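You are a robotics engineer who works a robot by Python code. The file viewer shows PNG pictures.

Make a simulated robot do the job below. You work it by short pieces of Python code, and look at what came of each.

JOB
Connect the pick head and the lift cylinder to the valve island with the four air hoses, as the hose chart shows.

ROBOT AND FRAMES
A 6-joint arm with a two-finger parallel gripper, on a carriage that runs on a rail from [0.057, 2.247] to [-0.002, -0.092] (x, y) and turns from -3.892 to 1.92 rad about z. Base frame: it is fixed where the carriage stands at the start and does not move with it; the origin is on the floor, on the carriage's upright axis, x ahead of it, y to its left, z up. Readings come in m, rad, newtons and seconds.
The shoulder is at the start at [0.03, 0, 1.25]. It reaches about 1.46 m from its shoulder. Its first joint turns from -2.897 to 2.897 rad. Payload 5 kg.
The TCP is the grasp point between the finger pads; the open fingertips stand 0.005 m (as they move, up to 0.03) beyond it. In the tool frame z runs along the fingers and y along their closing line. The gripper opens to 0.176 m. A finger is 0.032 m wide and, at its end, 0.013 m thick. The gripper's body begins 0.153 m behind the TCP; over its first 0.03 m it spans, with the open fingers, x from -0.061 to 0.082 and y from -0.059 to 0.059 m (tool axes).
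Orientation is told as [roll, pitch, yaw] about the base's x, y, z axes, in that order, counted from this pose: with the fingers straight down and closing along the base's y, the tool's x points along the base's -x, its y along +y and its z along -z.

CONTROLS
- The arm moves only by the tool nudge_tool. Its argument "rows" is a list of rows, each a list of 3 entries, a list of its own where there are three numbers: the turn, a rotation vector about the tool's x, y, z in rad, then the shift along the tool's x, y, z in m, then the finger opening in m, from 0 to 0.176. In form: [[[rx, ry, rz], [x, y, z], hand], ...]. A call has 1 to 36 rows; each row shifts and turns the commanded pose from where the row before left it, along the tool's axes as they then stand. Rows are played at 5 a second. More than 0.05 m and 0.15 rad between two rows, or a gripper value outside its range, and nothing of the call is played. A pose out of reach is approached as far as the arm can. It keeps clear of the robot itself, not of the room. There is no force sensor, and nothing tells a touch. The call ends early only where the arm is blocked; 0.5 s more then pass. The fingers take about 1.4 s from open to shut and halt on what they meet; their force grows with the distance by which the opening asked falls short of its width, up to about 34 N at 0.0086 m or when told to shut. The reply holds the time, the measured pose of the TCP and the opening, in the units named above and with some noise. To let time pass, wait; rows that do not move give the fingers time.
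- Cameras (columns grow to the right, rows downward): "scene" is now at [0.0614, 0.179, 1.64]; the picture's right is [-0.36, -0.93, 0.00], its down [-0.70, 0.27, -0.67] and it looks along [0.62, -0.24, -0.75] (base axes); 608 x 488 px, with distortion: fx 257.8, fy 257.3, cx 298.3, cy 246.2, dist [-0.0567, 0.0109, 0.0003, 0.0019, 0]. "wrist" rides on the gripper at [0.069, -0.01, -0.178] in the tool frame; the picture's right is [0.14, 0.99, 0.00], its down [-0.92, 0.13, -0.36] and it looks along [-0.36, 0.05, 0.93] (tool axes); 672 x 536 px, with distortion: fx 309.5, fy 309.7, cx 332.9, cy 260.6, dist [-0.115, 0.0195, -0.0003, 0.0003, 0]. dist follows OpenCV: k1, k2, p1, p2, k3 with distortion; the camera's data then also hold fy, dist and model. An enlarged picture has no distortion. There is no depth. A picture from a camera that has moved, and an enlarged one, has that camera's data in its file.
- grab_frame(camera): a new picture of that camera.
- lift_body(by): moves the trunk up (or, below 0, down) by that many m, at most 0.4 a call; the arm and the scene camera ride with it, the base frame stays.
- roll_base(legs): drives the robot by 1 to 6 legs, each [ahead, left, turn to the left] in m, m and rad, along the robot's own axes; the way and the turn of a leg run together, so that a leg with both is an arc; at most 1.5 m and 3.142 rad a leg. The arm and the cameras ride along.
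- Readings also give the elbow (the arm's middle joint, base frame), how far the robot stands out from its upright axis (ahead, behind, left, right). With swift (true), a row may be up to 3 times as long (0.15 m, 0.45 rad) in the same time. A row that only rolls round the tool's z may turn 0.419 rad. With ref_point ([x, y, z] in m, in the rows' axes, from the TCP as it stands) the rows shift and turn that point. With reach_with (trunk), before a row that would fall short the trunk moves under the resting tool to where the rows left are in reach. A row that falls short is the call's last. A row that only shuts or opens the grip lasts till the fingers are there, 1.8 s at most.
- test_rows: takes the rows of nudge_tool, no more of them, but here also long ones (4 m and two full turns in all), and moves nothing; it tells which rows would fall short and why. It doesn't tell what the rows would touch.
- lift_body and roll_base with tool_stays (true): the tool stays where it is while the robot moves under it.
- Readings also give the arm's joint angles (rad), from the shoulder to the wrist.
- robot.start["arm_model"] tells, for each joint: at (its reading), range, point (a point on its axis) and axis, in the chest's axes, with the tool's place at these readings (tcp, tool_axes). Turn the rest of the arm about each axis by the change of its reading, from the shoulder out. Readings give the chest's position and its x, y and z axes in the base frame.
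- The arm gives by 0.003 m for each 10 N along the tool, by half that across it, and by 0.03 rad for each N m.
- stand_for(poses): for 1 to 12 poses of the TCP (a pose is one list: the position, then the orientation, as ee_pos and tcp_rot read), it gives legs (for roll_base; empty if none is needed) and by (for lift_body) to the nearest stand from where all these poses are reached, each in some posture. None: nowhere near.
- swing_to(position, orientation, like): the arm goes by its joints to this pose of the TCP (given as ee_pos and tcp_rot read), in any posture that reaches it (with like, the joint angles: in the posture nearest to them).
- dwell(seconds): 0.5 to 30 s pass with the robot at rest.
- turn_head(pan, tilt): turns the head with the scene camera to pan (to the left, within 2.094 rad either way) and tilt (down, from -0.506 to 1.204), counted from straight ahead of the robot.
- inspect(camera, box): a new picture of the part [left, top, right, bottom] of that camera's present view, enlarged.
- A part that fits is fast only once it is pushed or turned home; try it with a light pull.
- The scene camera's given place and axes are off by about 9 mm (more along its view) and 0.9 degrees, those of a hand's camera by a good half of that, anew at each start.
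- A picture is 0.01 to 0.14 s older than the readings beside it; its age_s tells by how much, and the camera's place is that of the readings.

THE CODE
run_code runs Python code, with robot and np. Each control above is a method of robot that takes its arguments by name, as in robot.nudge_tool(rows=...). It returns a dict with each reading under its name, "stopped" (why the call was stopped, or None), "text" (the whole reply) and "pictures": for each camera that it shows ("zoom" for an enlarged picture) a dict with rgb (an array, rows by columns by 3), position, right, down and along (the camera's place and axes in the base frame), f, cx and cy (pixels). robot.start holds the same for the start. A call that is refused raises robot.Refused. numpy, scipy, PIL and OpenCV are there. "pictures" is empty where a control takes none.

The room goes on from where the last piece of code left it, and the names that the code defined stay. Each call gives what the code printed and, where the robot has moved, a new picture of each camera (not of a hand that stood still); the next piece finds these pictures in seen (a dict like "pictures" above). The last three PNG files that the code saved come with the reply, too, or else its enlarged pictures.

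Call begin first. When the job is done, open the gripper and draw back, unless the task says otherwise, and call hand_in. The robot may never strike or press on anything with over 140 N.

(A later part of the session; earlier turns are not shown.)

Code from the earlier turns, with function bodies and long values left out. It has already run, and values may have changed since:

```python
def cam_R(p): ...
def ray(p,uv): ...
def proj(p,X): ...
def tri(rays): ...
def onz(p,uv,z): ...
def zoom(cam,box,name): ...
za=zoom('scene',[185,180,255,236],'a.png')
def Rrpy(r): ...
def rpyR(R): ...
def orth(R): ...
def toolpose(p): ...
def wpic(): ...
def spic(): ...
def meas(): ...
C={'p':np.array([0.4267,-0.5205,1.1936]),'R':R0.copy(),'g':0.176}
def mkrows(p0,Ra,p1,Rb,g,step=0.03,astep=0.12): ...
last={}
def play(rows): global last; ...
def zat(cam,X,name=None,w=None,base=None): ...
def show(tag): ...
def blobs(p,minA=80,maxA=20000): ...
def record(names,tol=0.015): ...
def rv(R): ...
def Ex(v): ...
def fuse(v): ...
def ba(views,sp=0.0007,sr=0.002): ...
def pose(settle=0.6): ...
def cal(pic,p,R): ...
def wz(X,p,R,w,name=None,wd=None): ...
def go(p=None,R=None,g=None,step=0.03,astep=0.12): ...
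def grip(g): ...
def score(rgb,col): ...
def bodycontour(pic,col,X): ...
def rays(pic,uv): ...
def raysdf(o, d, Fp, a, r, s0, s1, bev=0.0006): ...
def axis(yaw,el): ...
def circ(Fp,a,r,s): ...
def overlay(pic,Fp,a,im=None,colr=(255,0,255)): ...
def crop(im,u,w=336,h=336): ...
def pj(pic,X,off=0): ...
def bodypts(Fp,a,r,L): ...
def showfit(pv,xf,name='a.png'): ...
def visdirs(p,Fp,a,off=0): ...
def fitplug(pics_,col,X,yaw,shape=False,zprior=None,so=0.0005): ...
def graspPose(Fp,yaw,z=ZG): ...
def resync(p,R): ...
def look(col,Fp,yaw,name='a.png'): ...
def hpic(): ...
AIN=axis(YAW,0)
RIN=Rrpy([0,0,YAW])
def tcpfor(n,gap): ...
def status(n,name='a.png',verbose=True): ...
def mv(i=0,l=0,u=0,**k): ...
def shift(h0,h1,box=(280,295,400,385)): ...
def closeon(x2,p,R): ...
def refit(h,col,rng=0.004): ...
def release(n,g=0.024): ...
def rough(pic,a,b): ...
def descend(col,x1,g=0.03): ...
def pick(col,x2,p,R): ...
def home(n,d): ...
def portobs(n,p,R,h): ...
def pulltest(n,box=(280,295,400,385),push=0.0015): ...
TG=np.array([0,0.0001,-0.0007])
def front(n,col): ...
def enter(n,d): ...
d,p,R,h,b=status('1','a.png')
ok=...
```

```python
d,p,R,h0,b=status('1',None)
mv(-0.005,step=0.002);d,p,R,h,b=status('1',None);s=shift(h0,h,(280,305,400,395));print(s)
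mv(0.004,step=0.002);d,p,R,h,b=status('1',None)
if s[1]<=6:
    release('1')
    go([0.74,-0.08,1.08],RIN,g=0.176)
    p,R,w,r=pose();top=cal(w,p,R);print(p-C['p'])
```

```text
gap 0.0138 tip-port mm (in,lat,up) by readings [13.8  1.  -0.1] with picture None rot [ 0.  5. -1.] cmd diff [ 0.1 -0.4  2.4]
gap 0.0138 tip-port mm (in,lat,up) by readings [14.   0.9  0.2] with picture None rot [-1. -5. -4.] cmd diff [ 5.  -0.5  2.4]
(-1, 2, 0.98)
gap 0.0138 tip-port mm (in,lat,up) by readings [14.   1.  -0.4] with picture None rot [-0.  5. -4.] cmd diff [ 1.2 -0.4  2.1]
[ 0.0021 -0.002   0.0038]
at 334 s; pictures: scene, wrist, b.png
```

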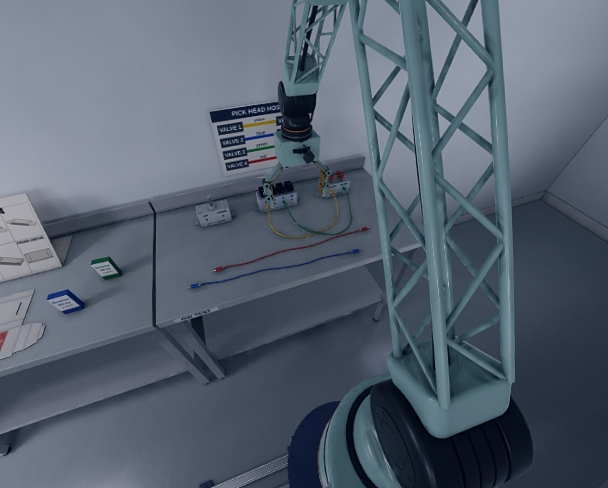

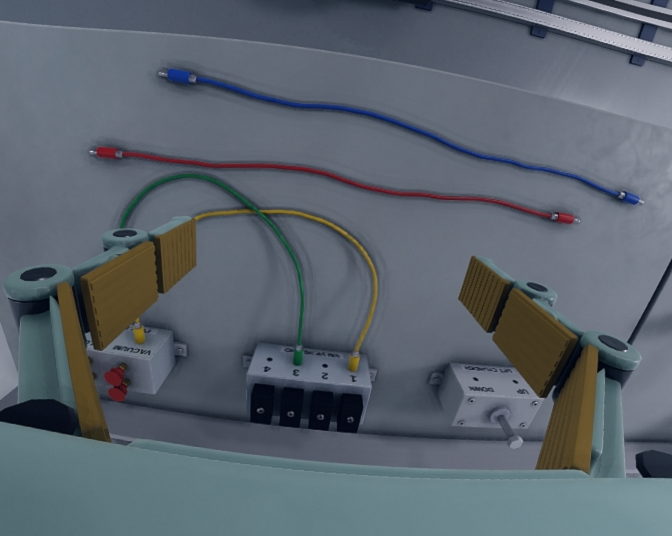

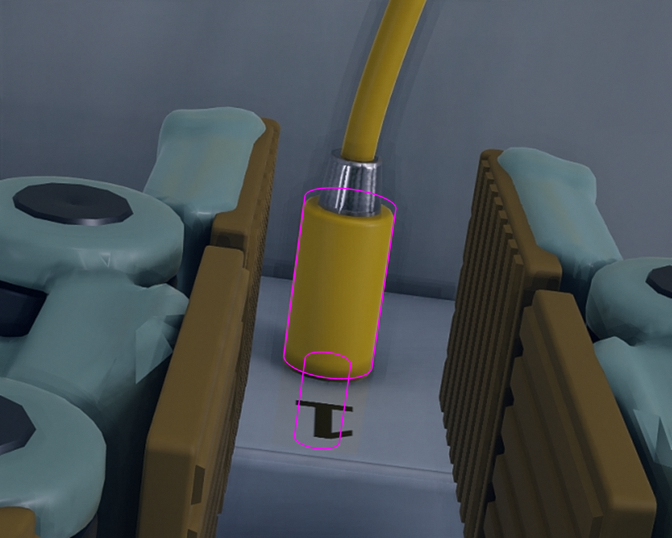

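```python
X,yw=rough(top,(123,155),(91,152));print(X,yw)
gp,gR=graspPose(X+axis(yw,0)*0.012,yw,0.96)
go(gp+[0,0,0.03],gR,g=0.06);go(gp)
x1,p,R,z=look('red',X+axis(yw,0)*0.012,yw)
x2,p,R=descend('red',x1)
pick('red',x2,p,R)
```

```text
[ 0.7095 -0.3867  0.8576] -1.592881762254445
front [ 0.7089 -0.3982  0.8575] yaw -1.598 el -0.002 r,L [0.007  0.0261] rms px 0.30160896054470915
tool [ 0.7113 -0.3765  0.9616] cmd diff [1.6 0.2 1.6] plug in tool [-21.6  -2.2 104.1] [-1.     -0.0001  0.0039]
front [ 0.7091 -0.3987  0.8572] yaw -1.596 el -0.006 r,L [0.007  0.0261] rms px 0.35584639230631937
tool [ 0.7095 -0.3753  0.9082] cmd diff [-0.   0.9  3.2] plug in tool [-23.3   0.   51.1] [-1.      0.0023  0.008 ]
front [ 0.7085 -0.3992  0.857 ] yaw -1.596 el -0.008 r,L [0.007  0.0261] rms px 0.46281544690342363
tool [ 0.7101 -0.3783  0.8864] cmd diff [ 0.5 -0.6  4.5] plug in tool [-20.9  -1.2  29.4] [-0.9999  0.0015  0.0105]
front [ 0.7082 -0.3983  0.8568] yaw -1.596 el -0.008 r,L [0.007  0.0261] rms px 0.5026974900840122
tool [ 0.71   -0.3776  0.879 ] cmd diff [ 1.4 -1.   3.3] plug in tool [-20.7  -1.3  22.3] [-0.9999  0.0023  0.0101]
front [ 0.7087 -0.399   0.8567] yaw -1.599 el -0.008 r,L [0.007  0.0261] rms px 0.570005515610677
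tool [ 0.7086 -0.3759  0.8804] cmd diff [ 1.4 -0.6  3.6] plug in tool [-23.    0.6  23.8] [-0.9999 -0.0009  0.0106]
closed [ 0.7086 -0.3759  0.8804] 0.0137
hand [-0.0225  0.0004  0.0228]
refit dx mm 0.20 (0.36)
refit dx mm 0.05 (0.34)
at 349 s; pictures: scene, wrist, b.png, a.png
```

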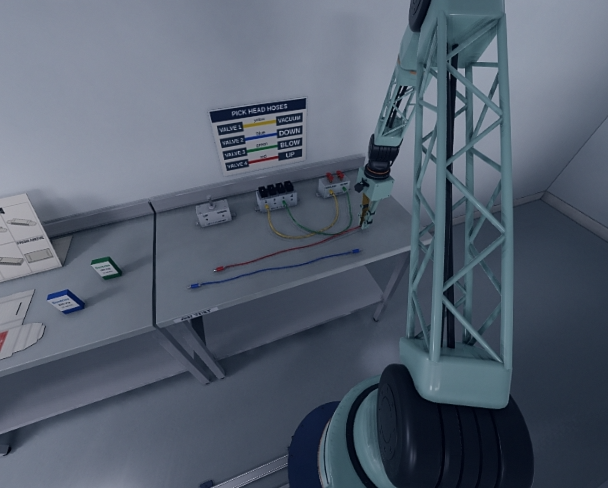

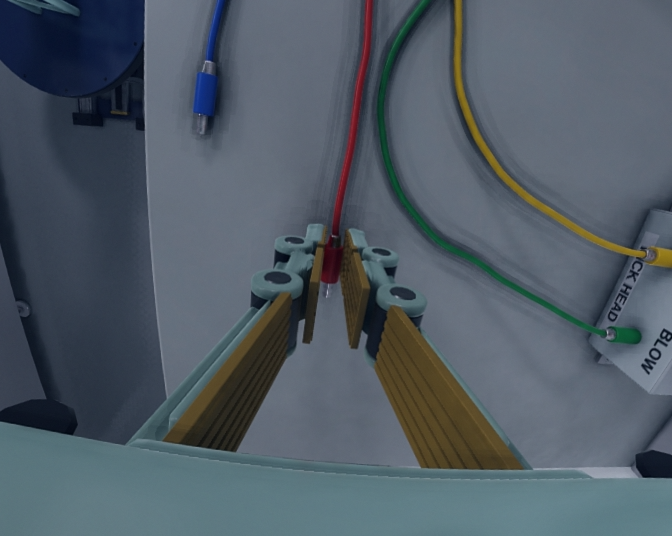

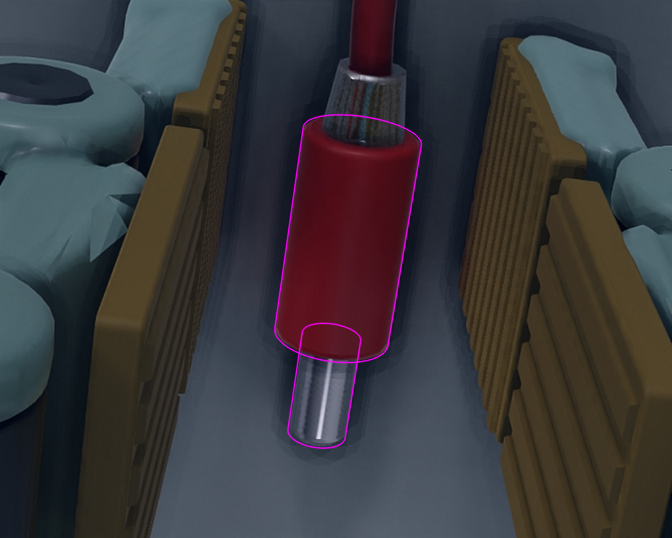

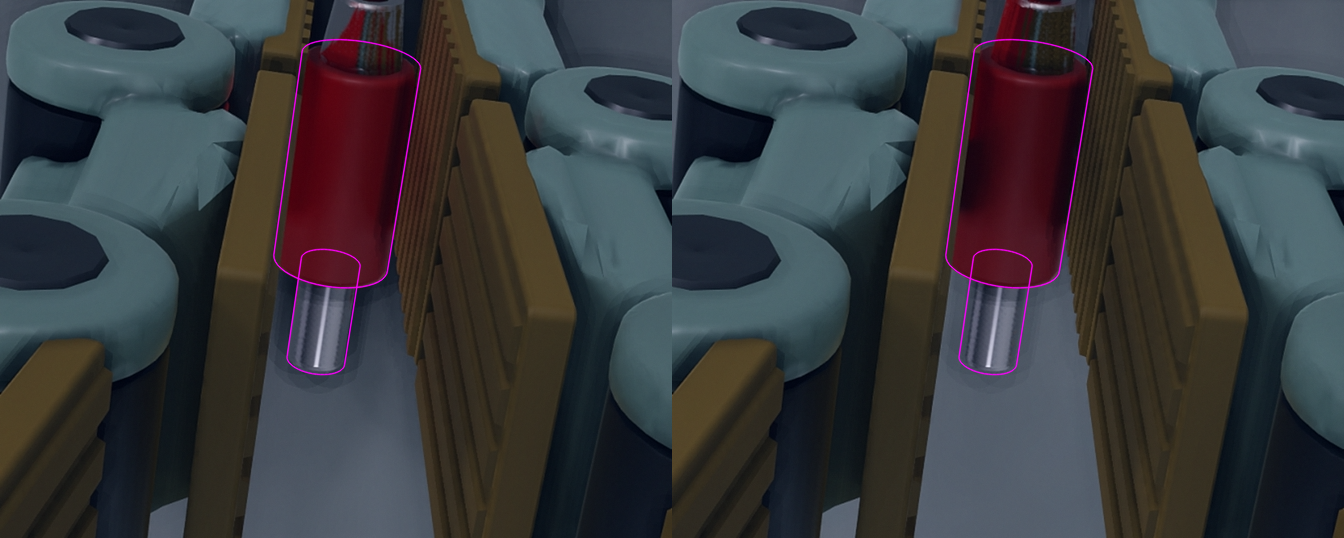

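```python
go([0.715,-0.36,0.98],step=0.015)
go([0.80,-0.27,0.99],Rrpy([0,0,-0.8]),step=0.015,astep=0.08)
go([0.885,-0.17,0.97],Rrpy([0,0,-0.15]),step=0.015,astep=0.08)
go(tcpfor('4',0.033)+[0,0.001,-0.002],RIN,step=0.012,astep=0.08)
p,R,w,r=pose();print(p-C['p'])
```

```text
[ 0.0026 -0.0005  0.0027]
at 358 s; pictures: scene, wrist
```

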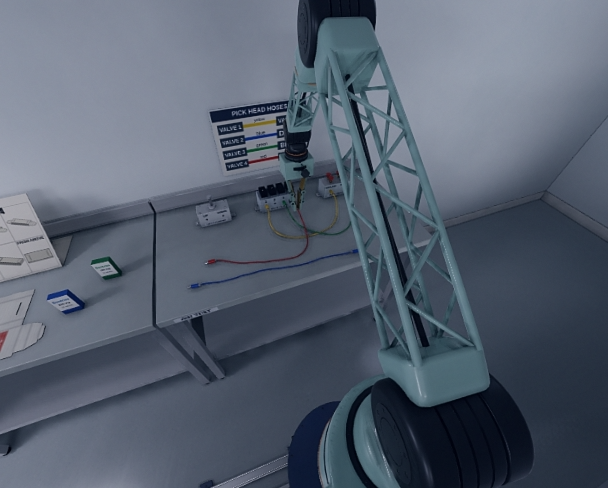

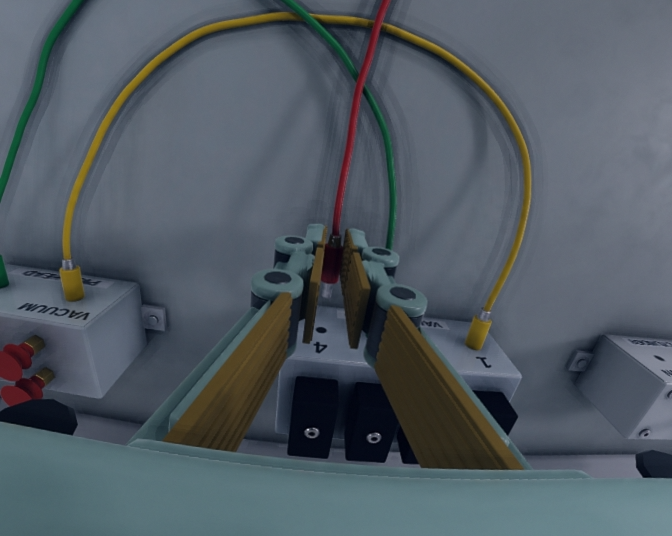

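```python
TG=np.array([0,0.0002,-0.0006])
d,ok=front('4','red')
if ok: d=enter('4',d)
```

```text
gap 0.0137 tip-port mm (in,lat,up) by readings [-11.1   0.1   0.6] with picture [-11.1  -0.2   0.6] rot [ 2. -3. -5.] cmd diff [ 3.4 -0.3  3.8]
refit dx mm 0.05 (0.32)
gap 0.0137 tip-port mm (in,lat,up) by readings [-6.9 -0.7 -0.5] with picture [-7.  -0.8 -0.6] rot [ 2. -4. -6.] cmd diff [ 2.5 -1.5  3.7]
gap 0.0137 tip-port mm (in,lat,up) by readings [-1.3 -0.4 -1.3] with picture [-0.8  0.  -1. ] rot [ 3. -3. -6.] cmd diff [ 3.  -1.8  2.9]
gap 0.0137 tip-port mm (in,lat,up) by readings [1.7 0.6 0.1] with picture None rot [ 2. -3. -5.] cmd diff [ 2.3 -0.9  4.1]
at 364 s; pictures: scene, wrist, a.png, b.png
```

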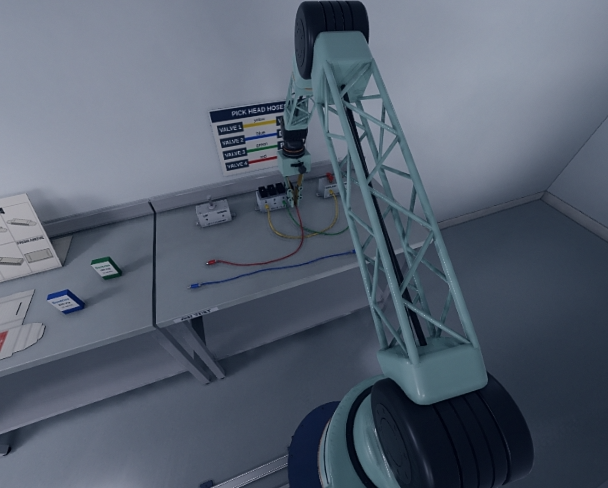

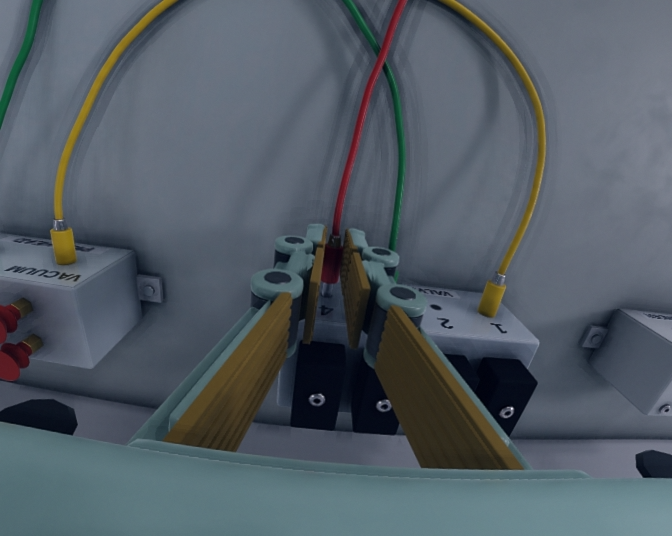

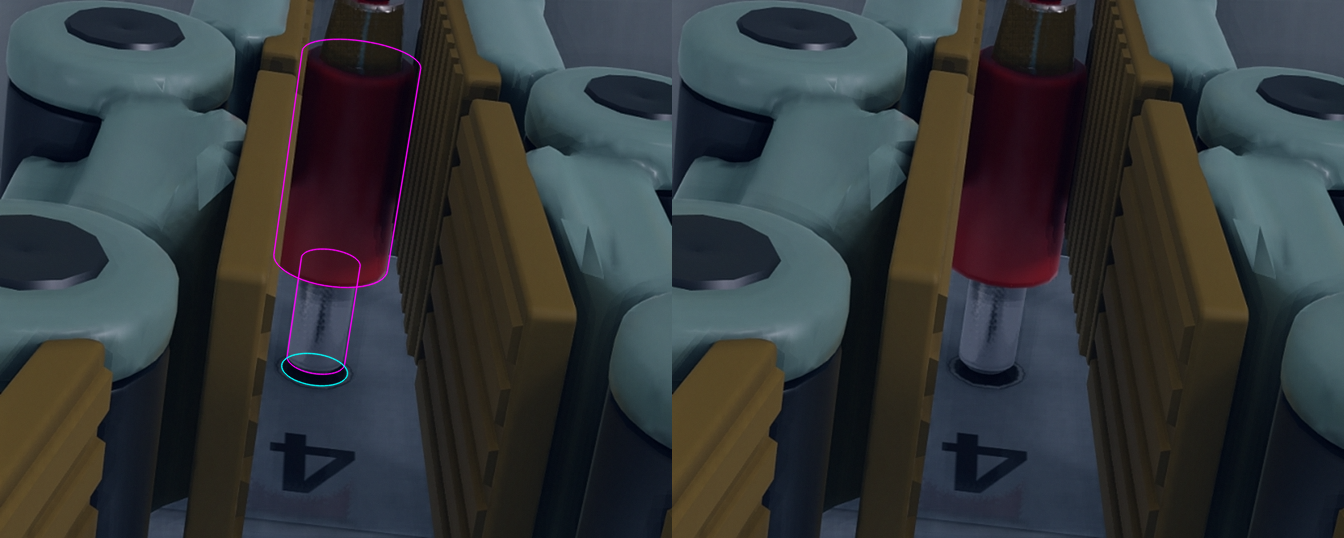

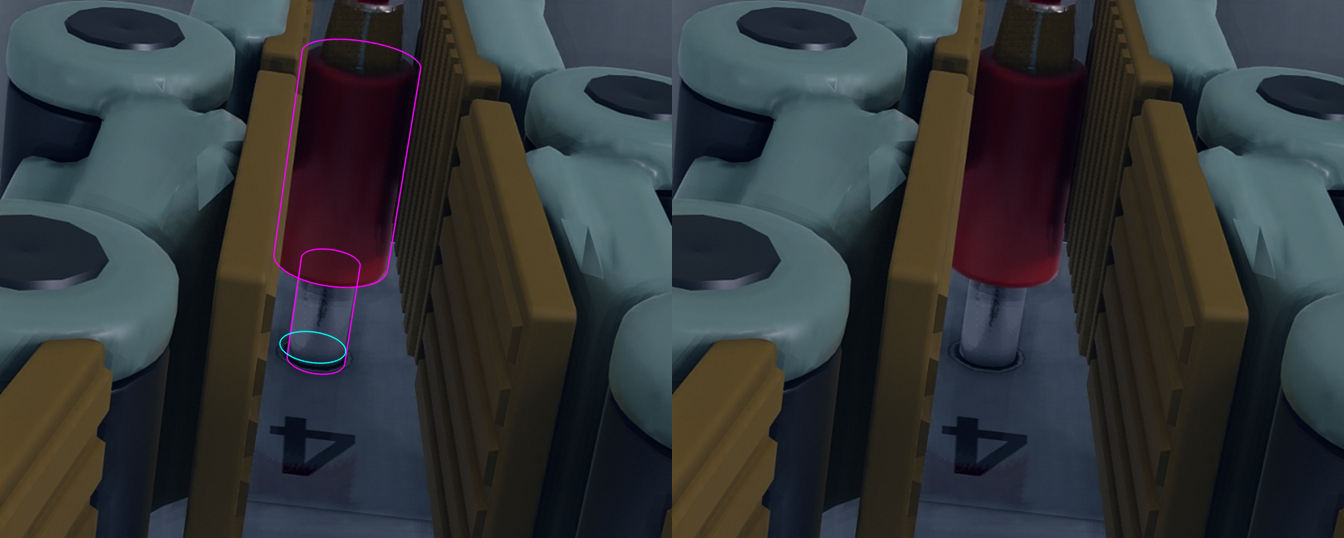

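```python
def pulltest(n,e0,box=(280,305,400,395),push=0.001):
    d,p,R,href,b=status(n,None,False)
    mv(push,step=0.001);d,p,R,h,b=status(n,None);s1=shift(href,h,box);print('push',s1)
    lag=(C['p']-p)@AIN+e0
    mv(-lag-0.003,step=0.002);d,p,R,h2,b=status(n,'a.png');s2=shift(h,h2,box);print('pull',s2)
    mv(0.0035,step=0.0015);d,p,R,h3,b=status(n,None);print('back',shift(h,h3,box))
    return abs(s1[1])<=2 and s2[1]<=6
ok=home('4',d);print(ok)
if ok: ok=pulltest('4',0.0027);print(ok)
```

```text
gap 0.0137 tip-port mm (in,lat,up) by readings [ 6.6  0.2 -0. ] with picture None rot [ 1. -0. -5.] cmd diff [ 2.  -1.3  4.1]
gap 0.0137 tip-port mm (in,lat,up) by readings [9.1 0.1 0.3] with picture None rot [ 2.  6. -7.] cmd diff [-0.4 -1.2  4.6]
gap 0.0137 tip-port mm (in,lat,up) by readings [13.3 -0.  -0.8] with picture None rot [ 2.  4. -6.] cmd diff [-0.3 -1.4  3.4]
gap 0.0137 tip-port mm (in,lat,up) by readings [13.8  0.3 -0.8] with picture None rot [ 1.  6. -2.] cmd diff [-1.7 -1.1  3.5]
(0, -2, 0.99)
True
gap 0.0137 tip-port mm (in,lat,up) by readings [13.5 -0.5 -0.8] with picture None rot [-0.  8. -4.] cmd diff [-2.9 -1.8  3.6]
push (0, -1, 0.99)
gap 0.0137 tip-port mm (in,lat,up) by readings [13.4 -0.  -0.2] with picture None rot [ -0. -12.  -5.] cmd diff [ 5.1 -1.5  3.5]
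pull (0, 5, 0.98)
gap 0.0137 tip-port mm (in,lat,up) by readings [13.4 -0.3 -0.7] with picture None rot [ 1. -2. -1.] cmd diff [ 1.7 -1.9  3.3]
back (1, 3, 0.98)
True
at 374 s; pictures: scene, wrist, b.png, c.png, a.png
```

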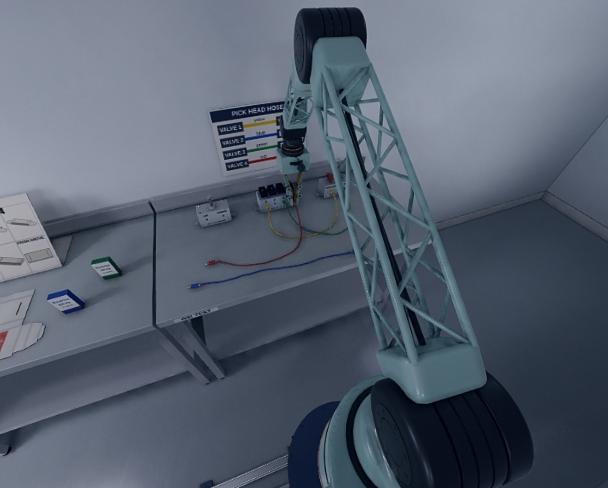

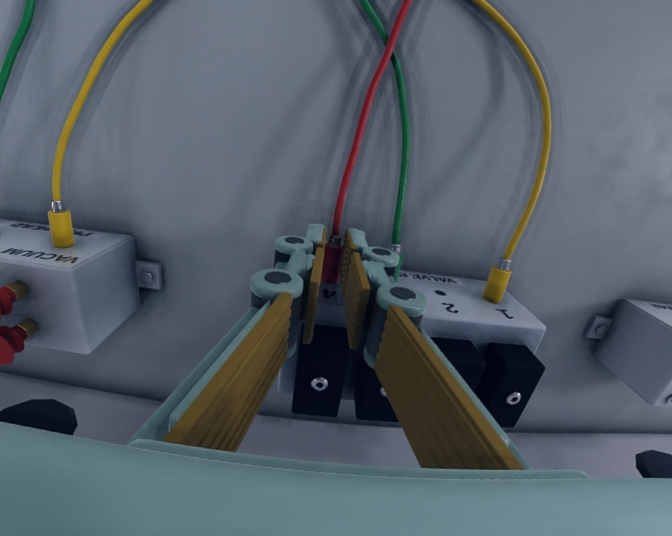

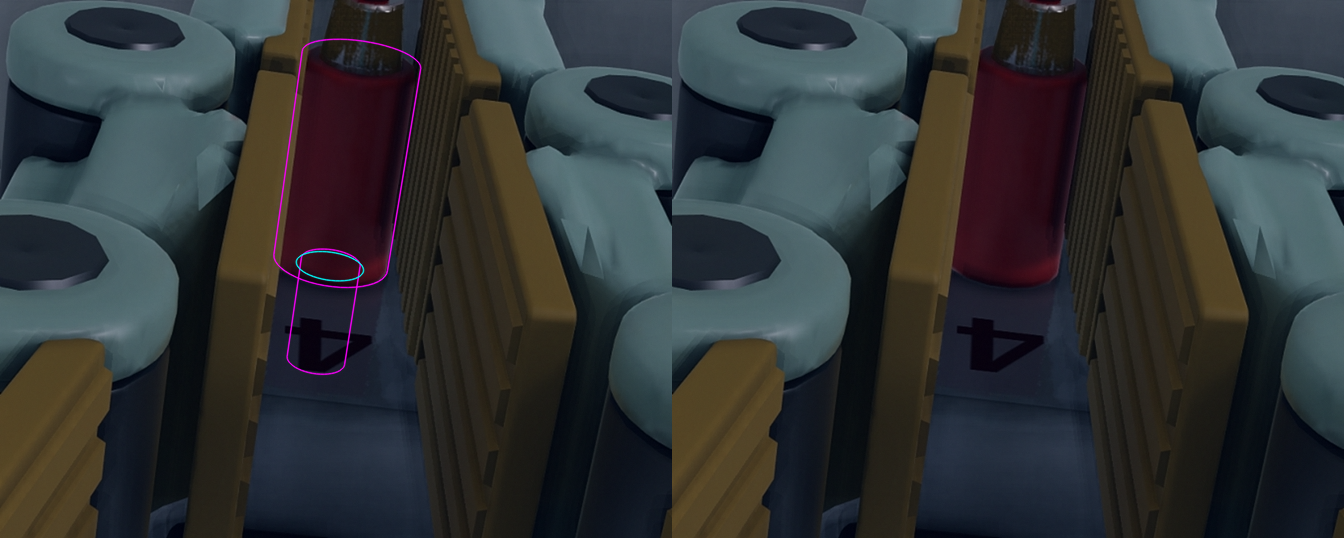

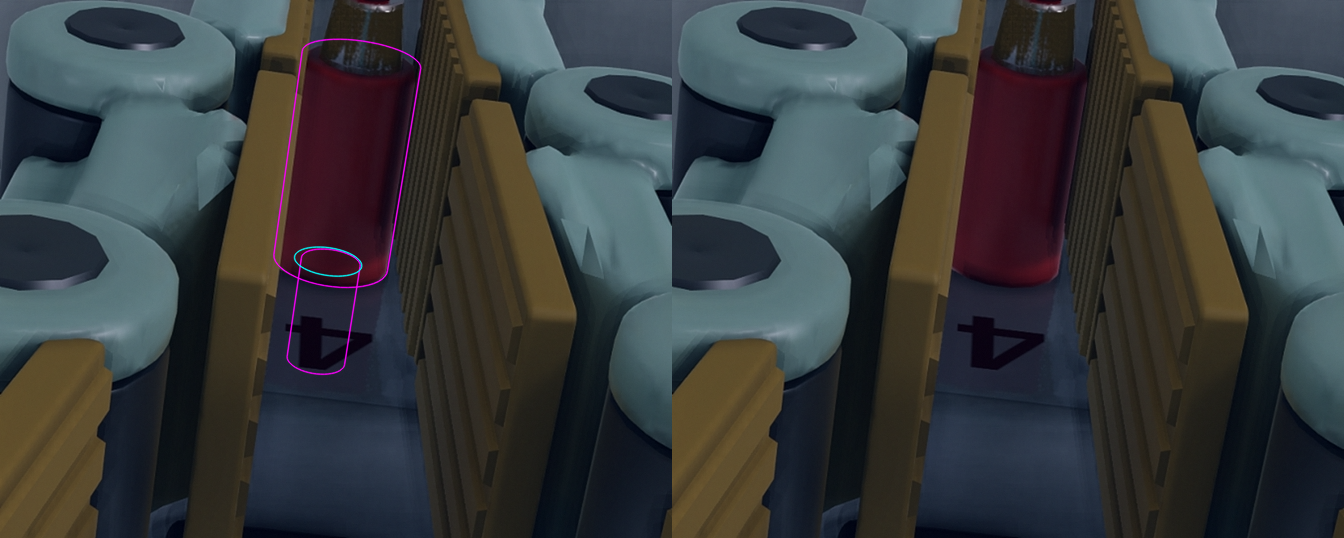

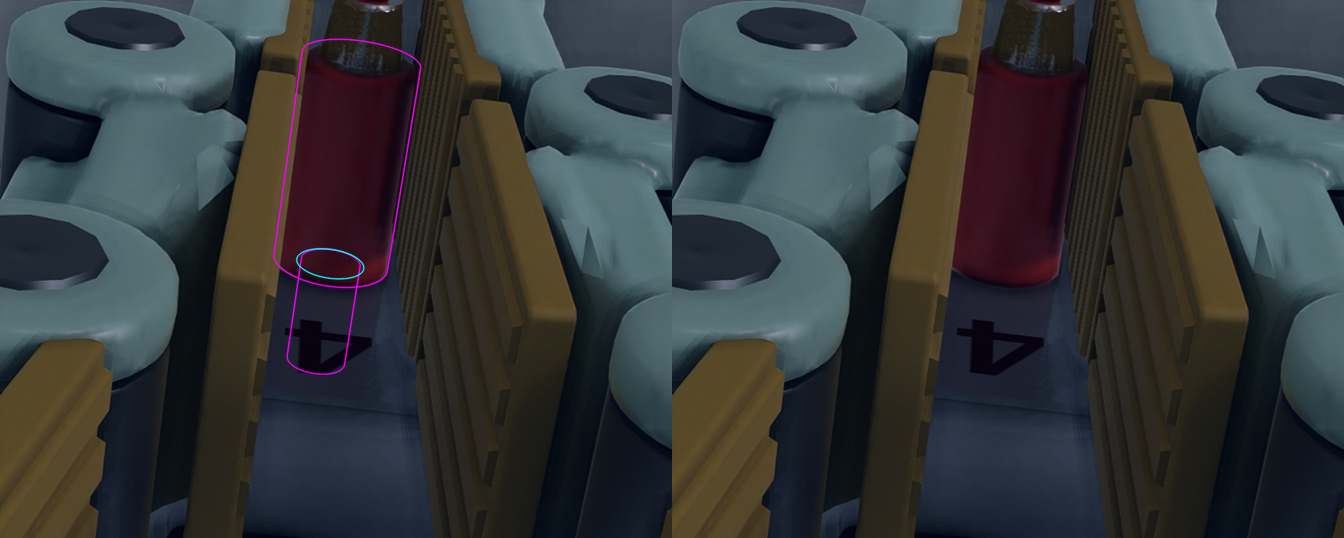

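```python
release('4',0.022)
go([0.88,-0.1,1.04],step=0.02)
go([0.76,0.15,1.06],RIN,g=0.176)
p,R,w,r=pose();top=cal(w,p,R);print(p-C['p'])
```

```text
[ 0.0026 -0.0005  0.0029]
at 383 s; pictures: scene, wrist, b.png
```

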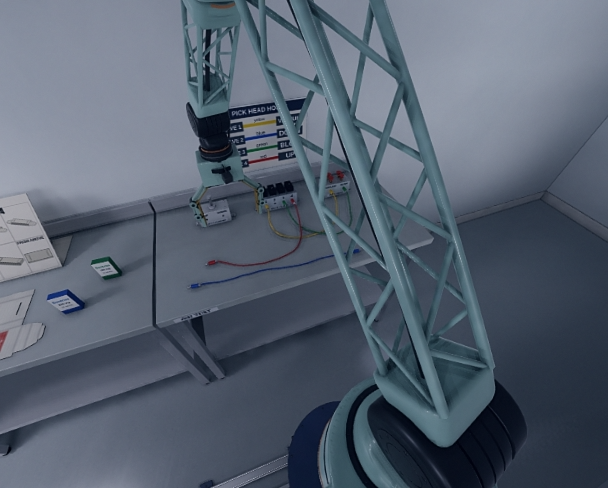

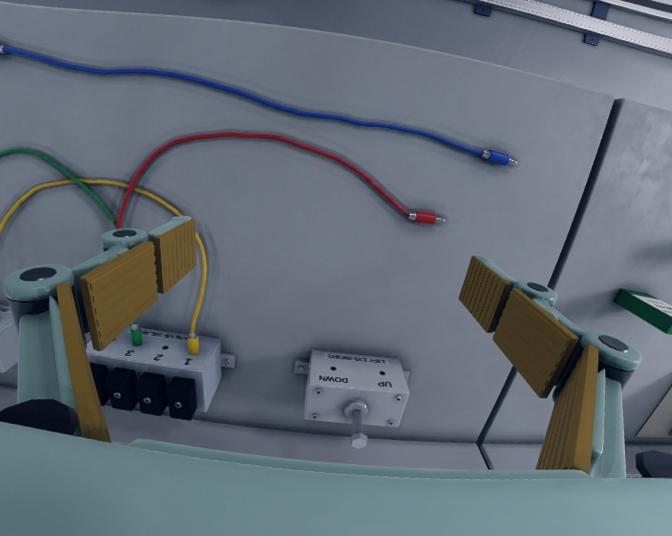

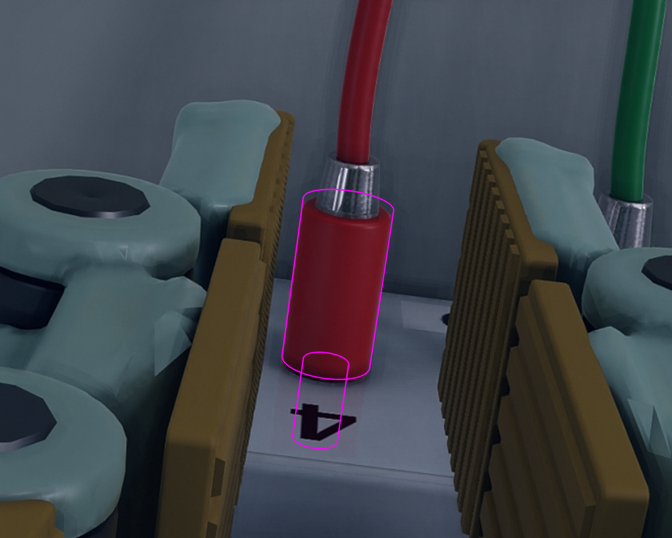

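```python
X,yw=rough(top,(410,216),(445,220));print(X,yw)
gp,gR=graspPose(X+axis(yw,0)*0.012,yw,0.96)
go(gp+[0,0,0.03],gR,g=0.06);go(gp)
x1,p,R,z=look('red',X+axis(yw,0)*0.012,yw)
x2,p,R=descend('red',x1)
pick('red',x2,p,R)
assert last['finger_gap']>0.012
go([0.82,0.27,0.92],Rrpy([0,0,0.7]),step=0.012,astep=0.08)
go(tcpfor('UP',0.033)+[0,0.001,-0.002],RIN,step=0.012,astep=0.08)
```

```text
[0.7685 0.2747 0.8576] 1.5772485775828864
front [0.7689 0.2832 0.8573] yaw 1.539 el -0.004 r,L [0.007  0.0261] rms px 0.4040239711743963
tool [0.7738 0.2646 0.9632] cmd diff [ 5.2 -0.   3.2] plug in tool [-19.    4.9 105.8] [-0.9995 -0.0321  0.0006]
front [0.7684 0.2841 0.8571] yaw 1.539 el -0.004 r,L [0.007  0.0261] rms px 0.4372594884730195
tool [0.7717 0.2599 0.9083] cmd diff [ 3.4 -1.4  3.3] plug in tool [-24.3   4.2  51.1] [-1.      0.0027  0.0007]
front [0.7686 0.2841 0.8566] yaw 1.540 el -0.006 r,L [0.007  0.0261] rms px 0.7031444451929257
tool [0.7675 0.2637 0.885 ] cmd diff [3.3 0.2 3.2] plug in tool [-20.5  -0.4  28.4] [-1.      0.0042  0.0026]
front [0.7688 0.2849 0.8569] yaw 1.540 el -0.007 r,L [0.007  0.0261] rms px 0.46316721058290644
tool [0.768  0.2623 0.8805] cmd diff [3.3 0.3 3.6] plug in tool [-22.8  -0.   23.5] [-1.      0.0037  0.003 ]
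closed [0.768  0.2623 0.8804] 0.0134
hand [-0.0225  0.0004  0.0228]
refit dx mm 0.10 (0.36)
refit dx mm -0.00 (0.35)
at 402 s; pictures: scene, wrist, b.png, a.png
```

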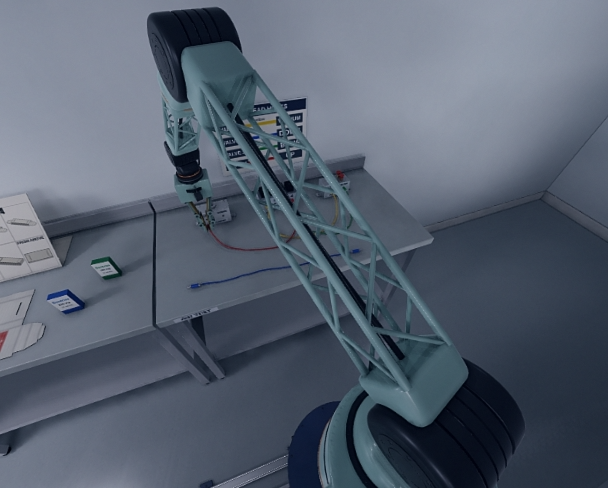

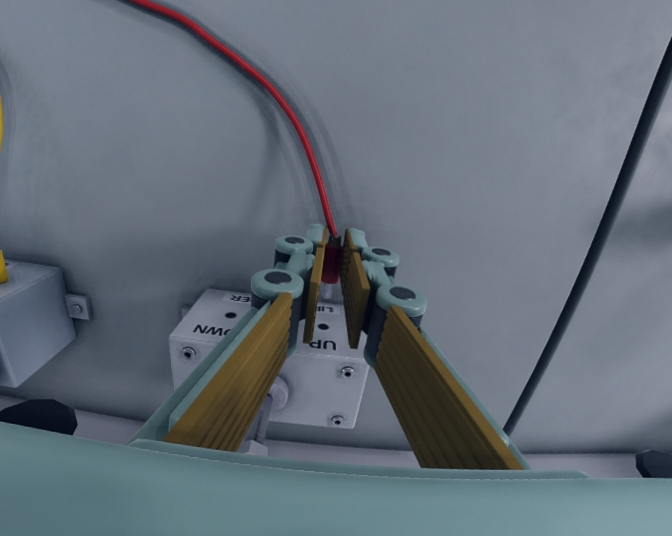

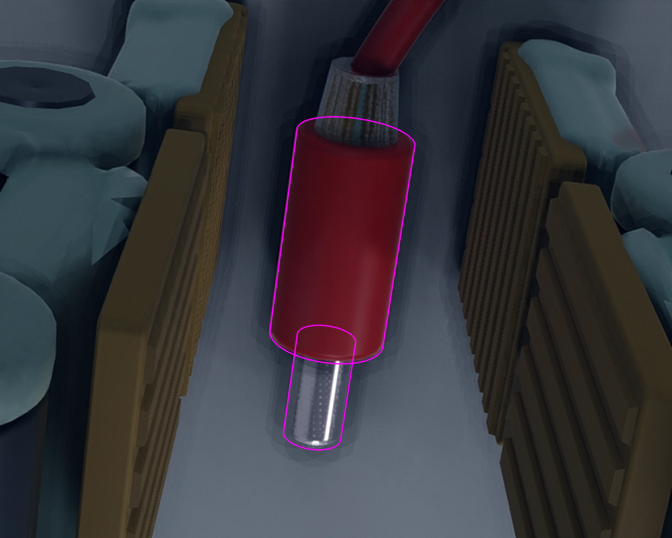

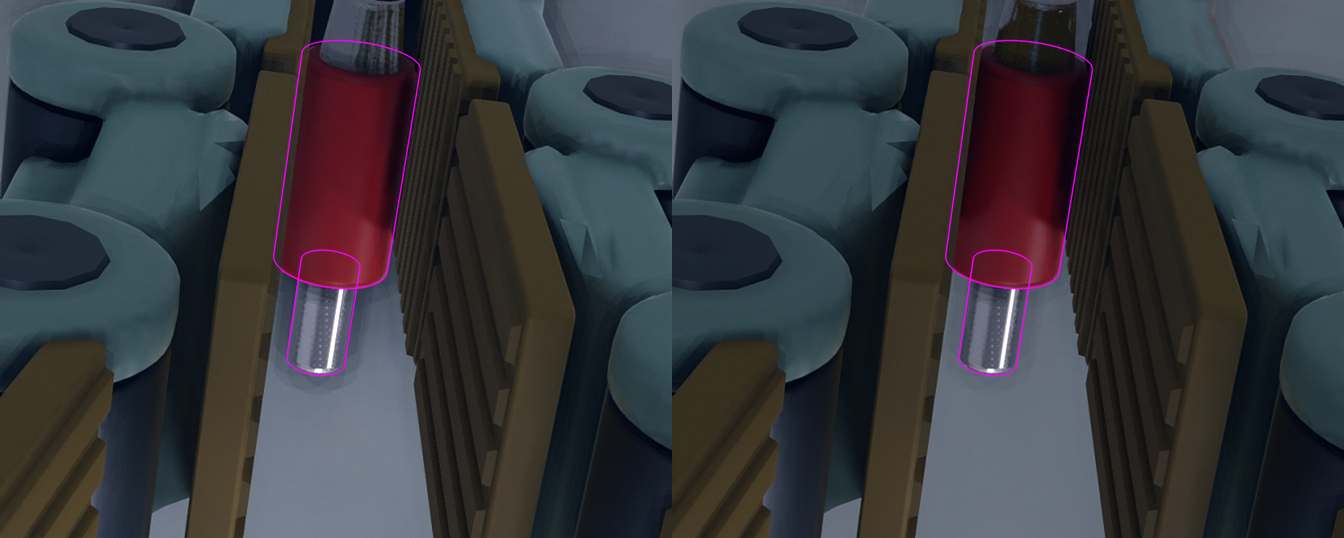

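```python
rod,e=tri([ray(top,(359,442)),ray(za,(209,147))]);print(rod,e)
assert rod[2]<1.045
d,ok=front('UP','red')
if ok: d=enter('UP',d)
```

```text
[1.1011 0.2269 0.9203] [0.004358599129358988, 0.00435859912935912]
gap 0.0134 tip-port mm (in,lat,up) by readings [-13.8  -0.1   0.4] with picture [-14.   -0.5   0.3] rot [ 0. -3. -3.] cmd diff [ 4.  -0.6  3.2]
refit dx mm 0.10 (0.32)
gap 0.0134 tip-port mm (in,lat,up) by readings [-4.6  0.3 -1.3] with picture [-4.7 -0.3 -1.4] rot [ 2. -3. -2.] cmd diff [ 5.3 -1.1  2.1]
gap 0.0134 tip-port mm (in,lat,up) by readings [-2.5  0.6  0. ] with picture [-2.6 -0.1 -0. ] rot [ 0. -3. -2.] cmd diff [ 4.6 -1.   3.1]
gap 0.0134 tip-port mm (in,lat,up) by readings [ 2.7  0.4 -0.6] with picture None rot [ 1. -1. -1.] cmd diff [ 4.3 -1.4  2.8]
at 409 s; pictures: scene, wrist, a.png, b.png
```

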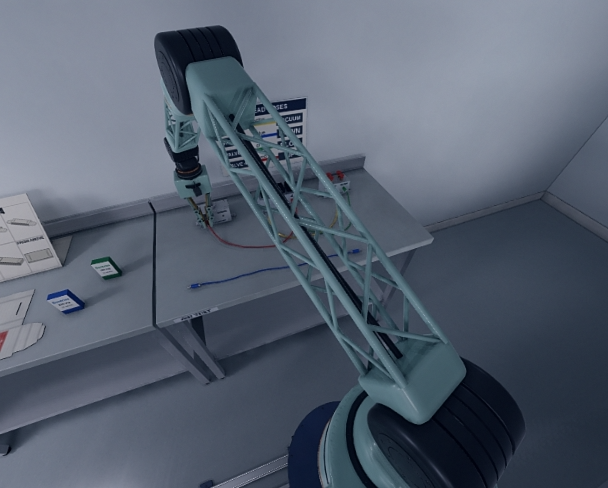

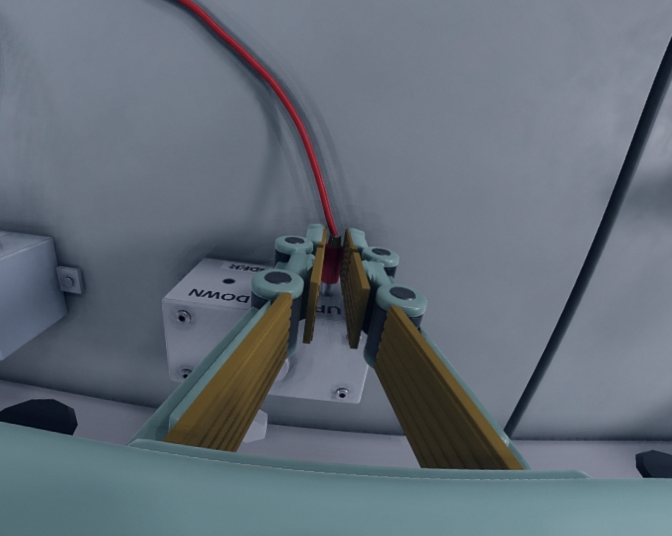

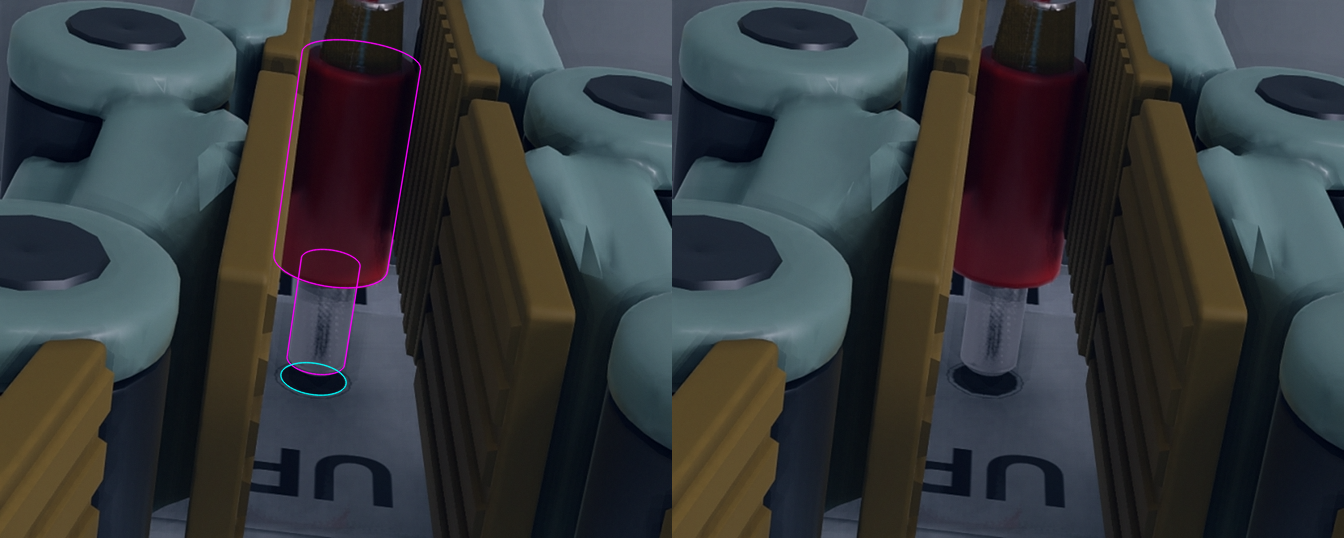

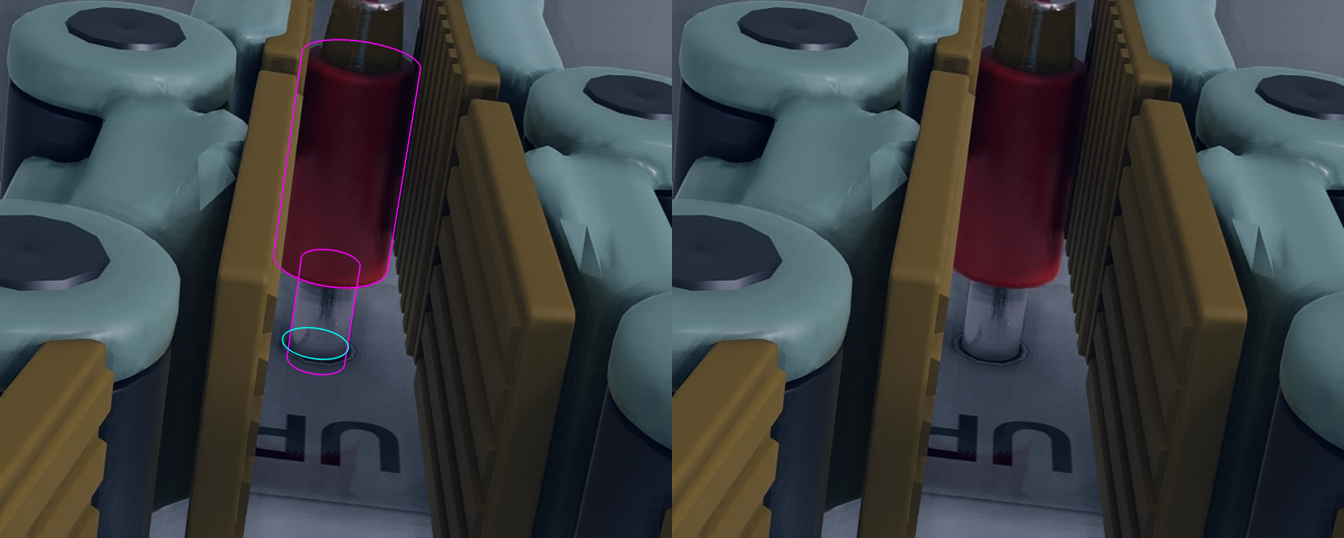

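```python
print(tri([ray(top,(359,442)),ray(cal(*(lambda p,R,w,r:(w,p,R))(*pose())),(250,428))]))
ok=home('UP',d);print(ok)
if ok: ok=pulltest('UP',0.0043);print(ok)
```

```text
(array([1.0328, 0.2132, 0.9788]), [0.00019078758333105464, 0.00019078758333103356])
gap 0.0134 tip-port mm (in,lat,up) by readings [ 7.2  0.8 -1.4] with picture None rot [-1. -2. -5.] cmd diff [ 4.6 -0.8  2. ]
gap 0.0134 tip-port mm (in,lat,up) by readings [ 8.7  0.7 -0.6] with picture None rot [-1.  4. -2.] cmd diff [ 1.2 -0.9  2.9]
gap 0.0134 tip-port mm (in,lat,up) by readings [13.1 -0.2 -0.8] with picture None rot [-1.  5. -2.] cmd diff [ 1.5 -1.9  2.8]
gap 0.0134 tip-port mm (in,lat,up) by readings [14.7 -0.1 -0.5] with picture None rot [-0.  5. -1.] cmd diff [ 1.2 -1.8  3. ]
(1, -7, 0.96)
gap 0.0134 tip-port mm (in,lat,up) by readings [14.1  0.4 -1. ] with picture None rot [ 2. 10.  1.] cmd diff [-1.3 -1.3  2.8]
(1, -5, 0.98)
True
gap 0.0134 tip-port mm (in,lat,up) by readings [14.1  0.5 -1. ] with picture None rot [ 2. 12.  0.] cmd diff [-2.3 -1.2  2.8]
push (0, 0, 0.99)
gap 0.0134 tip-port mm (in,lat,up) by readings [14.6  0.5 -1.2] with picture None rot [ 1. -4. -3.] cmd diff [ 7.4 -1.3  2.1]
pull (-1, 4, 0.97)
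gap 0.0134 tip-port mm (in,lat,up) by readings [14.   0.2 -1.5] with picture None rot [-0.  2. -5.] cmd diff [ 3.4 -1.4  2. ]
back (-1, 3, 0.98)
True
at 421 s; pictures: scene, wrist, b.png, c.png, a.png
```

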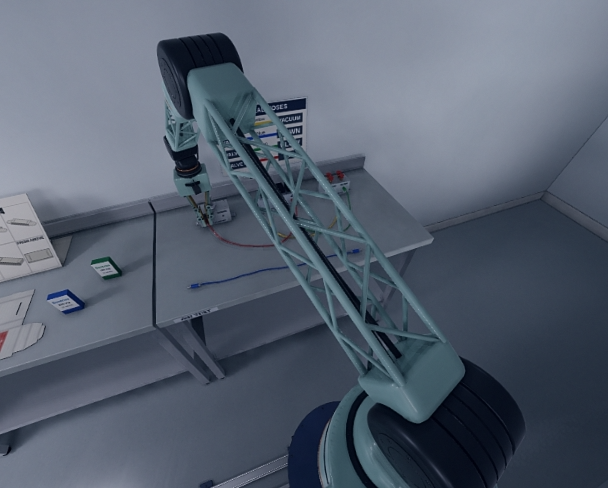

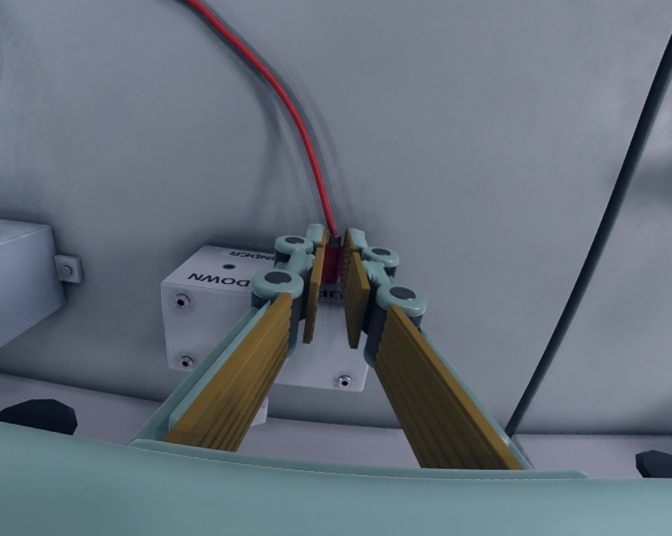

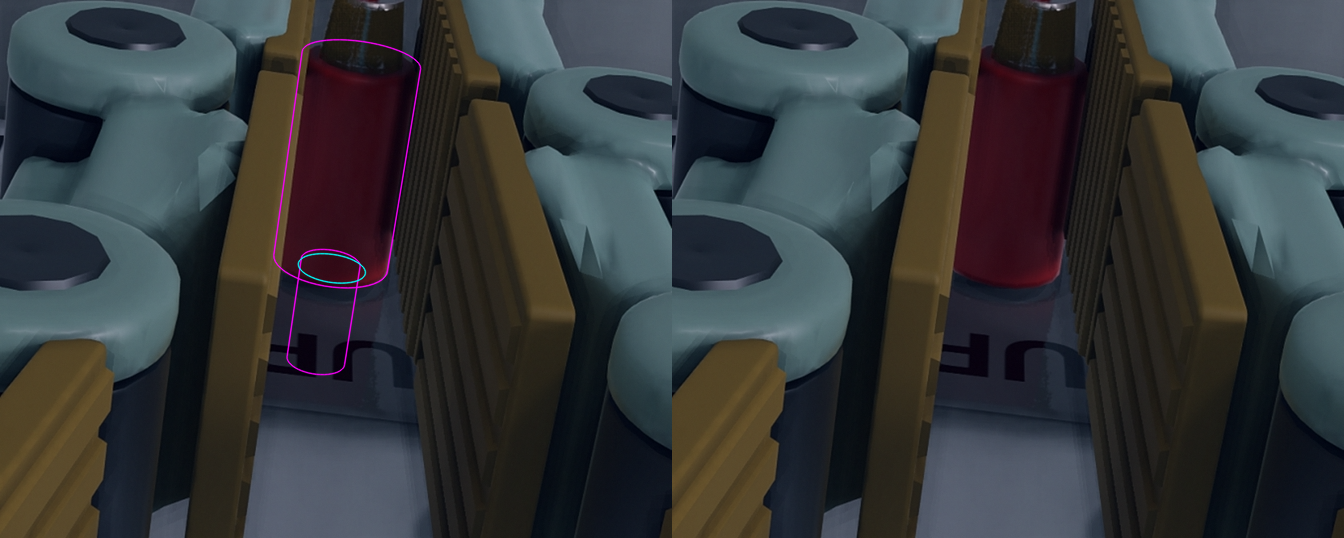

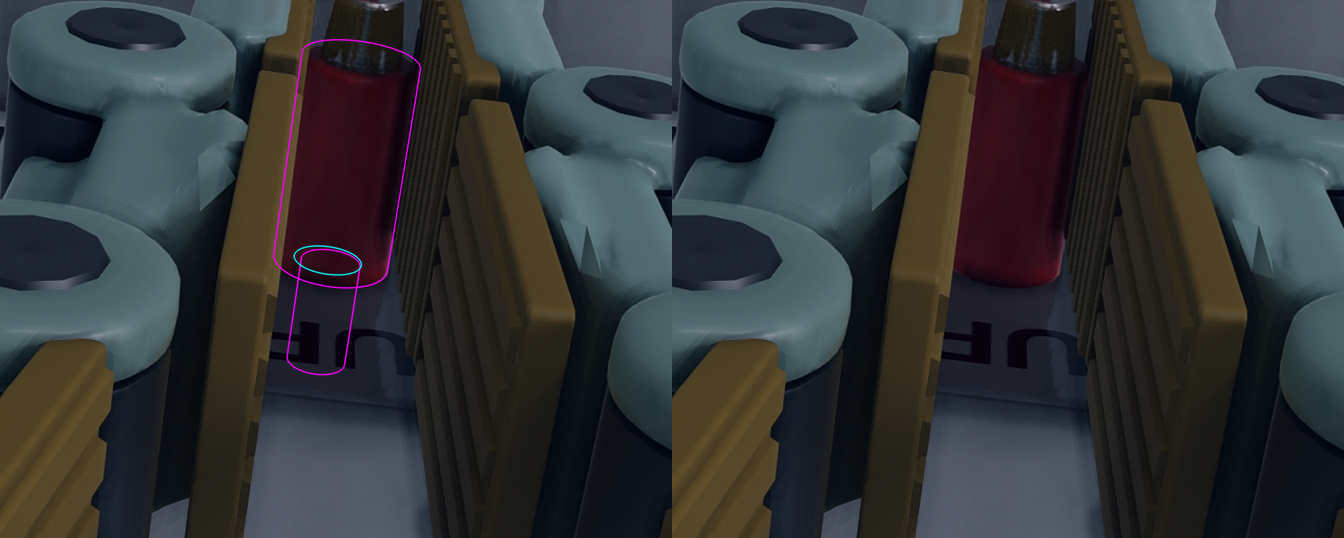

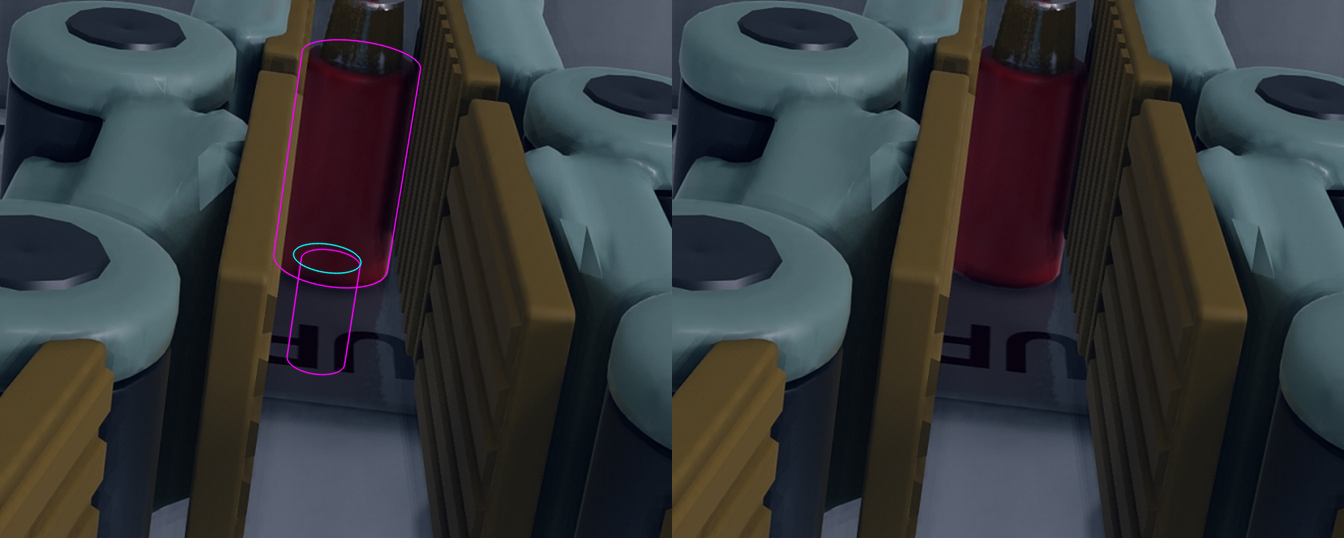

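```python
release('UP')
go([0.88,0.22,1.04],step=0.02)
go([0.70,0.02,1.10],RIN,g=0.176)
p,R,w,r=pose();top=cal(w,p,R);print(p-C['p'])
```

```text
[ 0.0051 -0.0002  0.001 ]
at 429 s; pictures: scene, wrist, b.png
```

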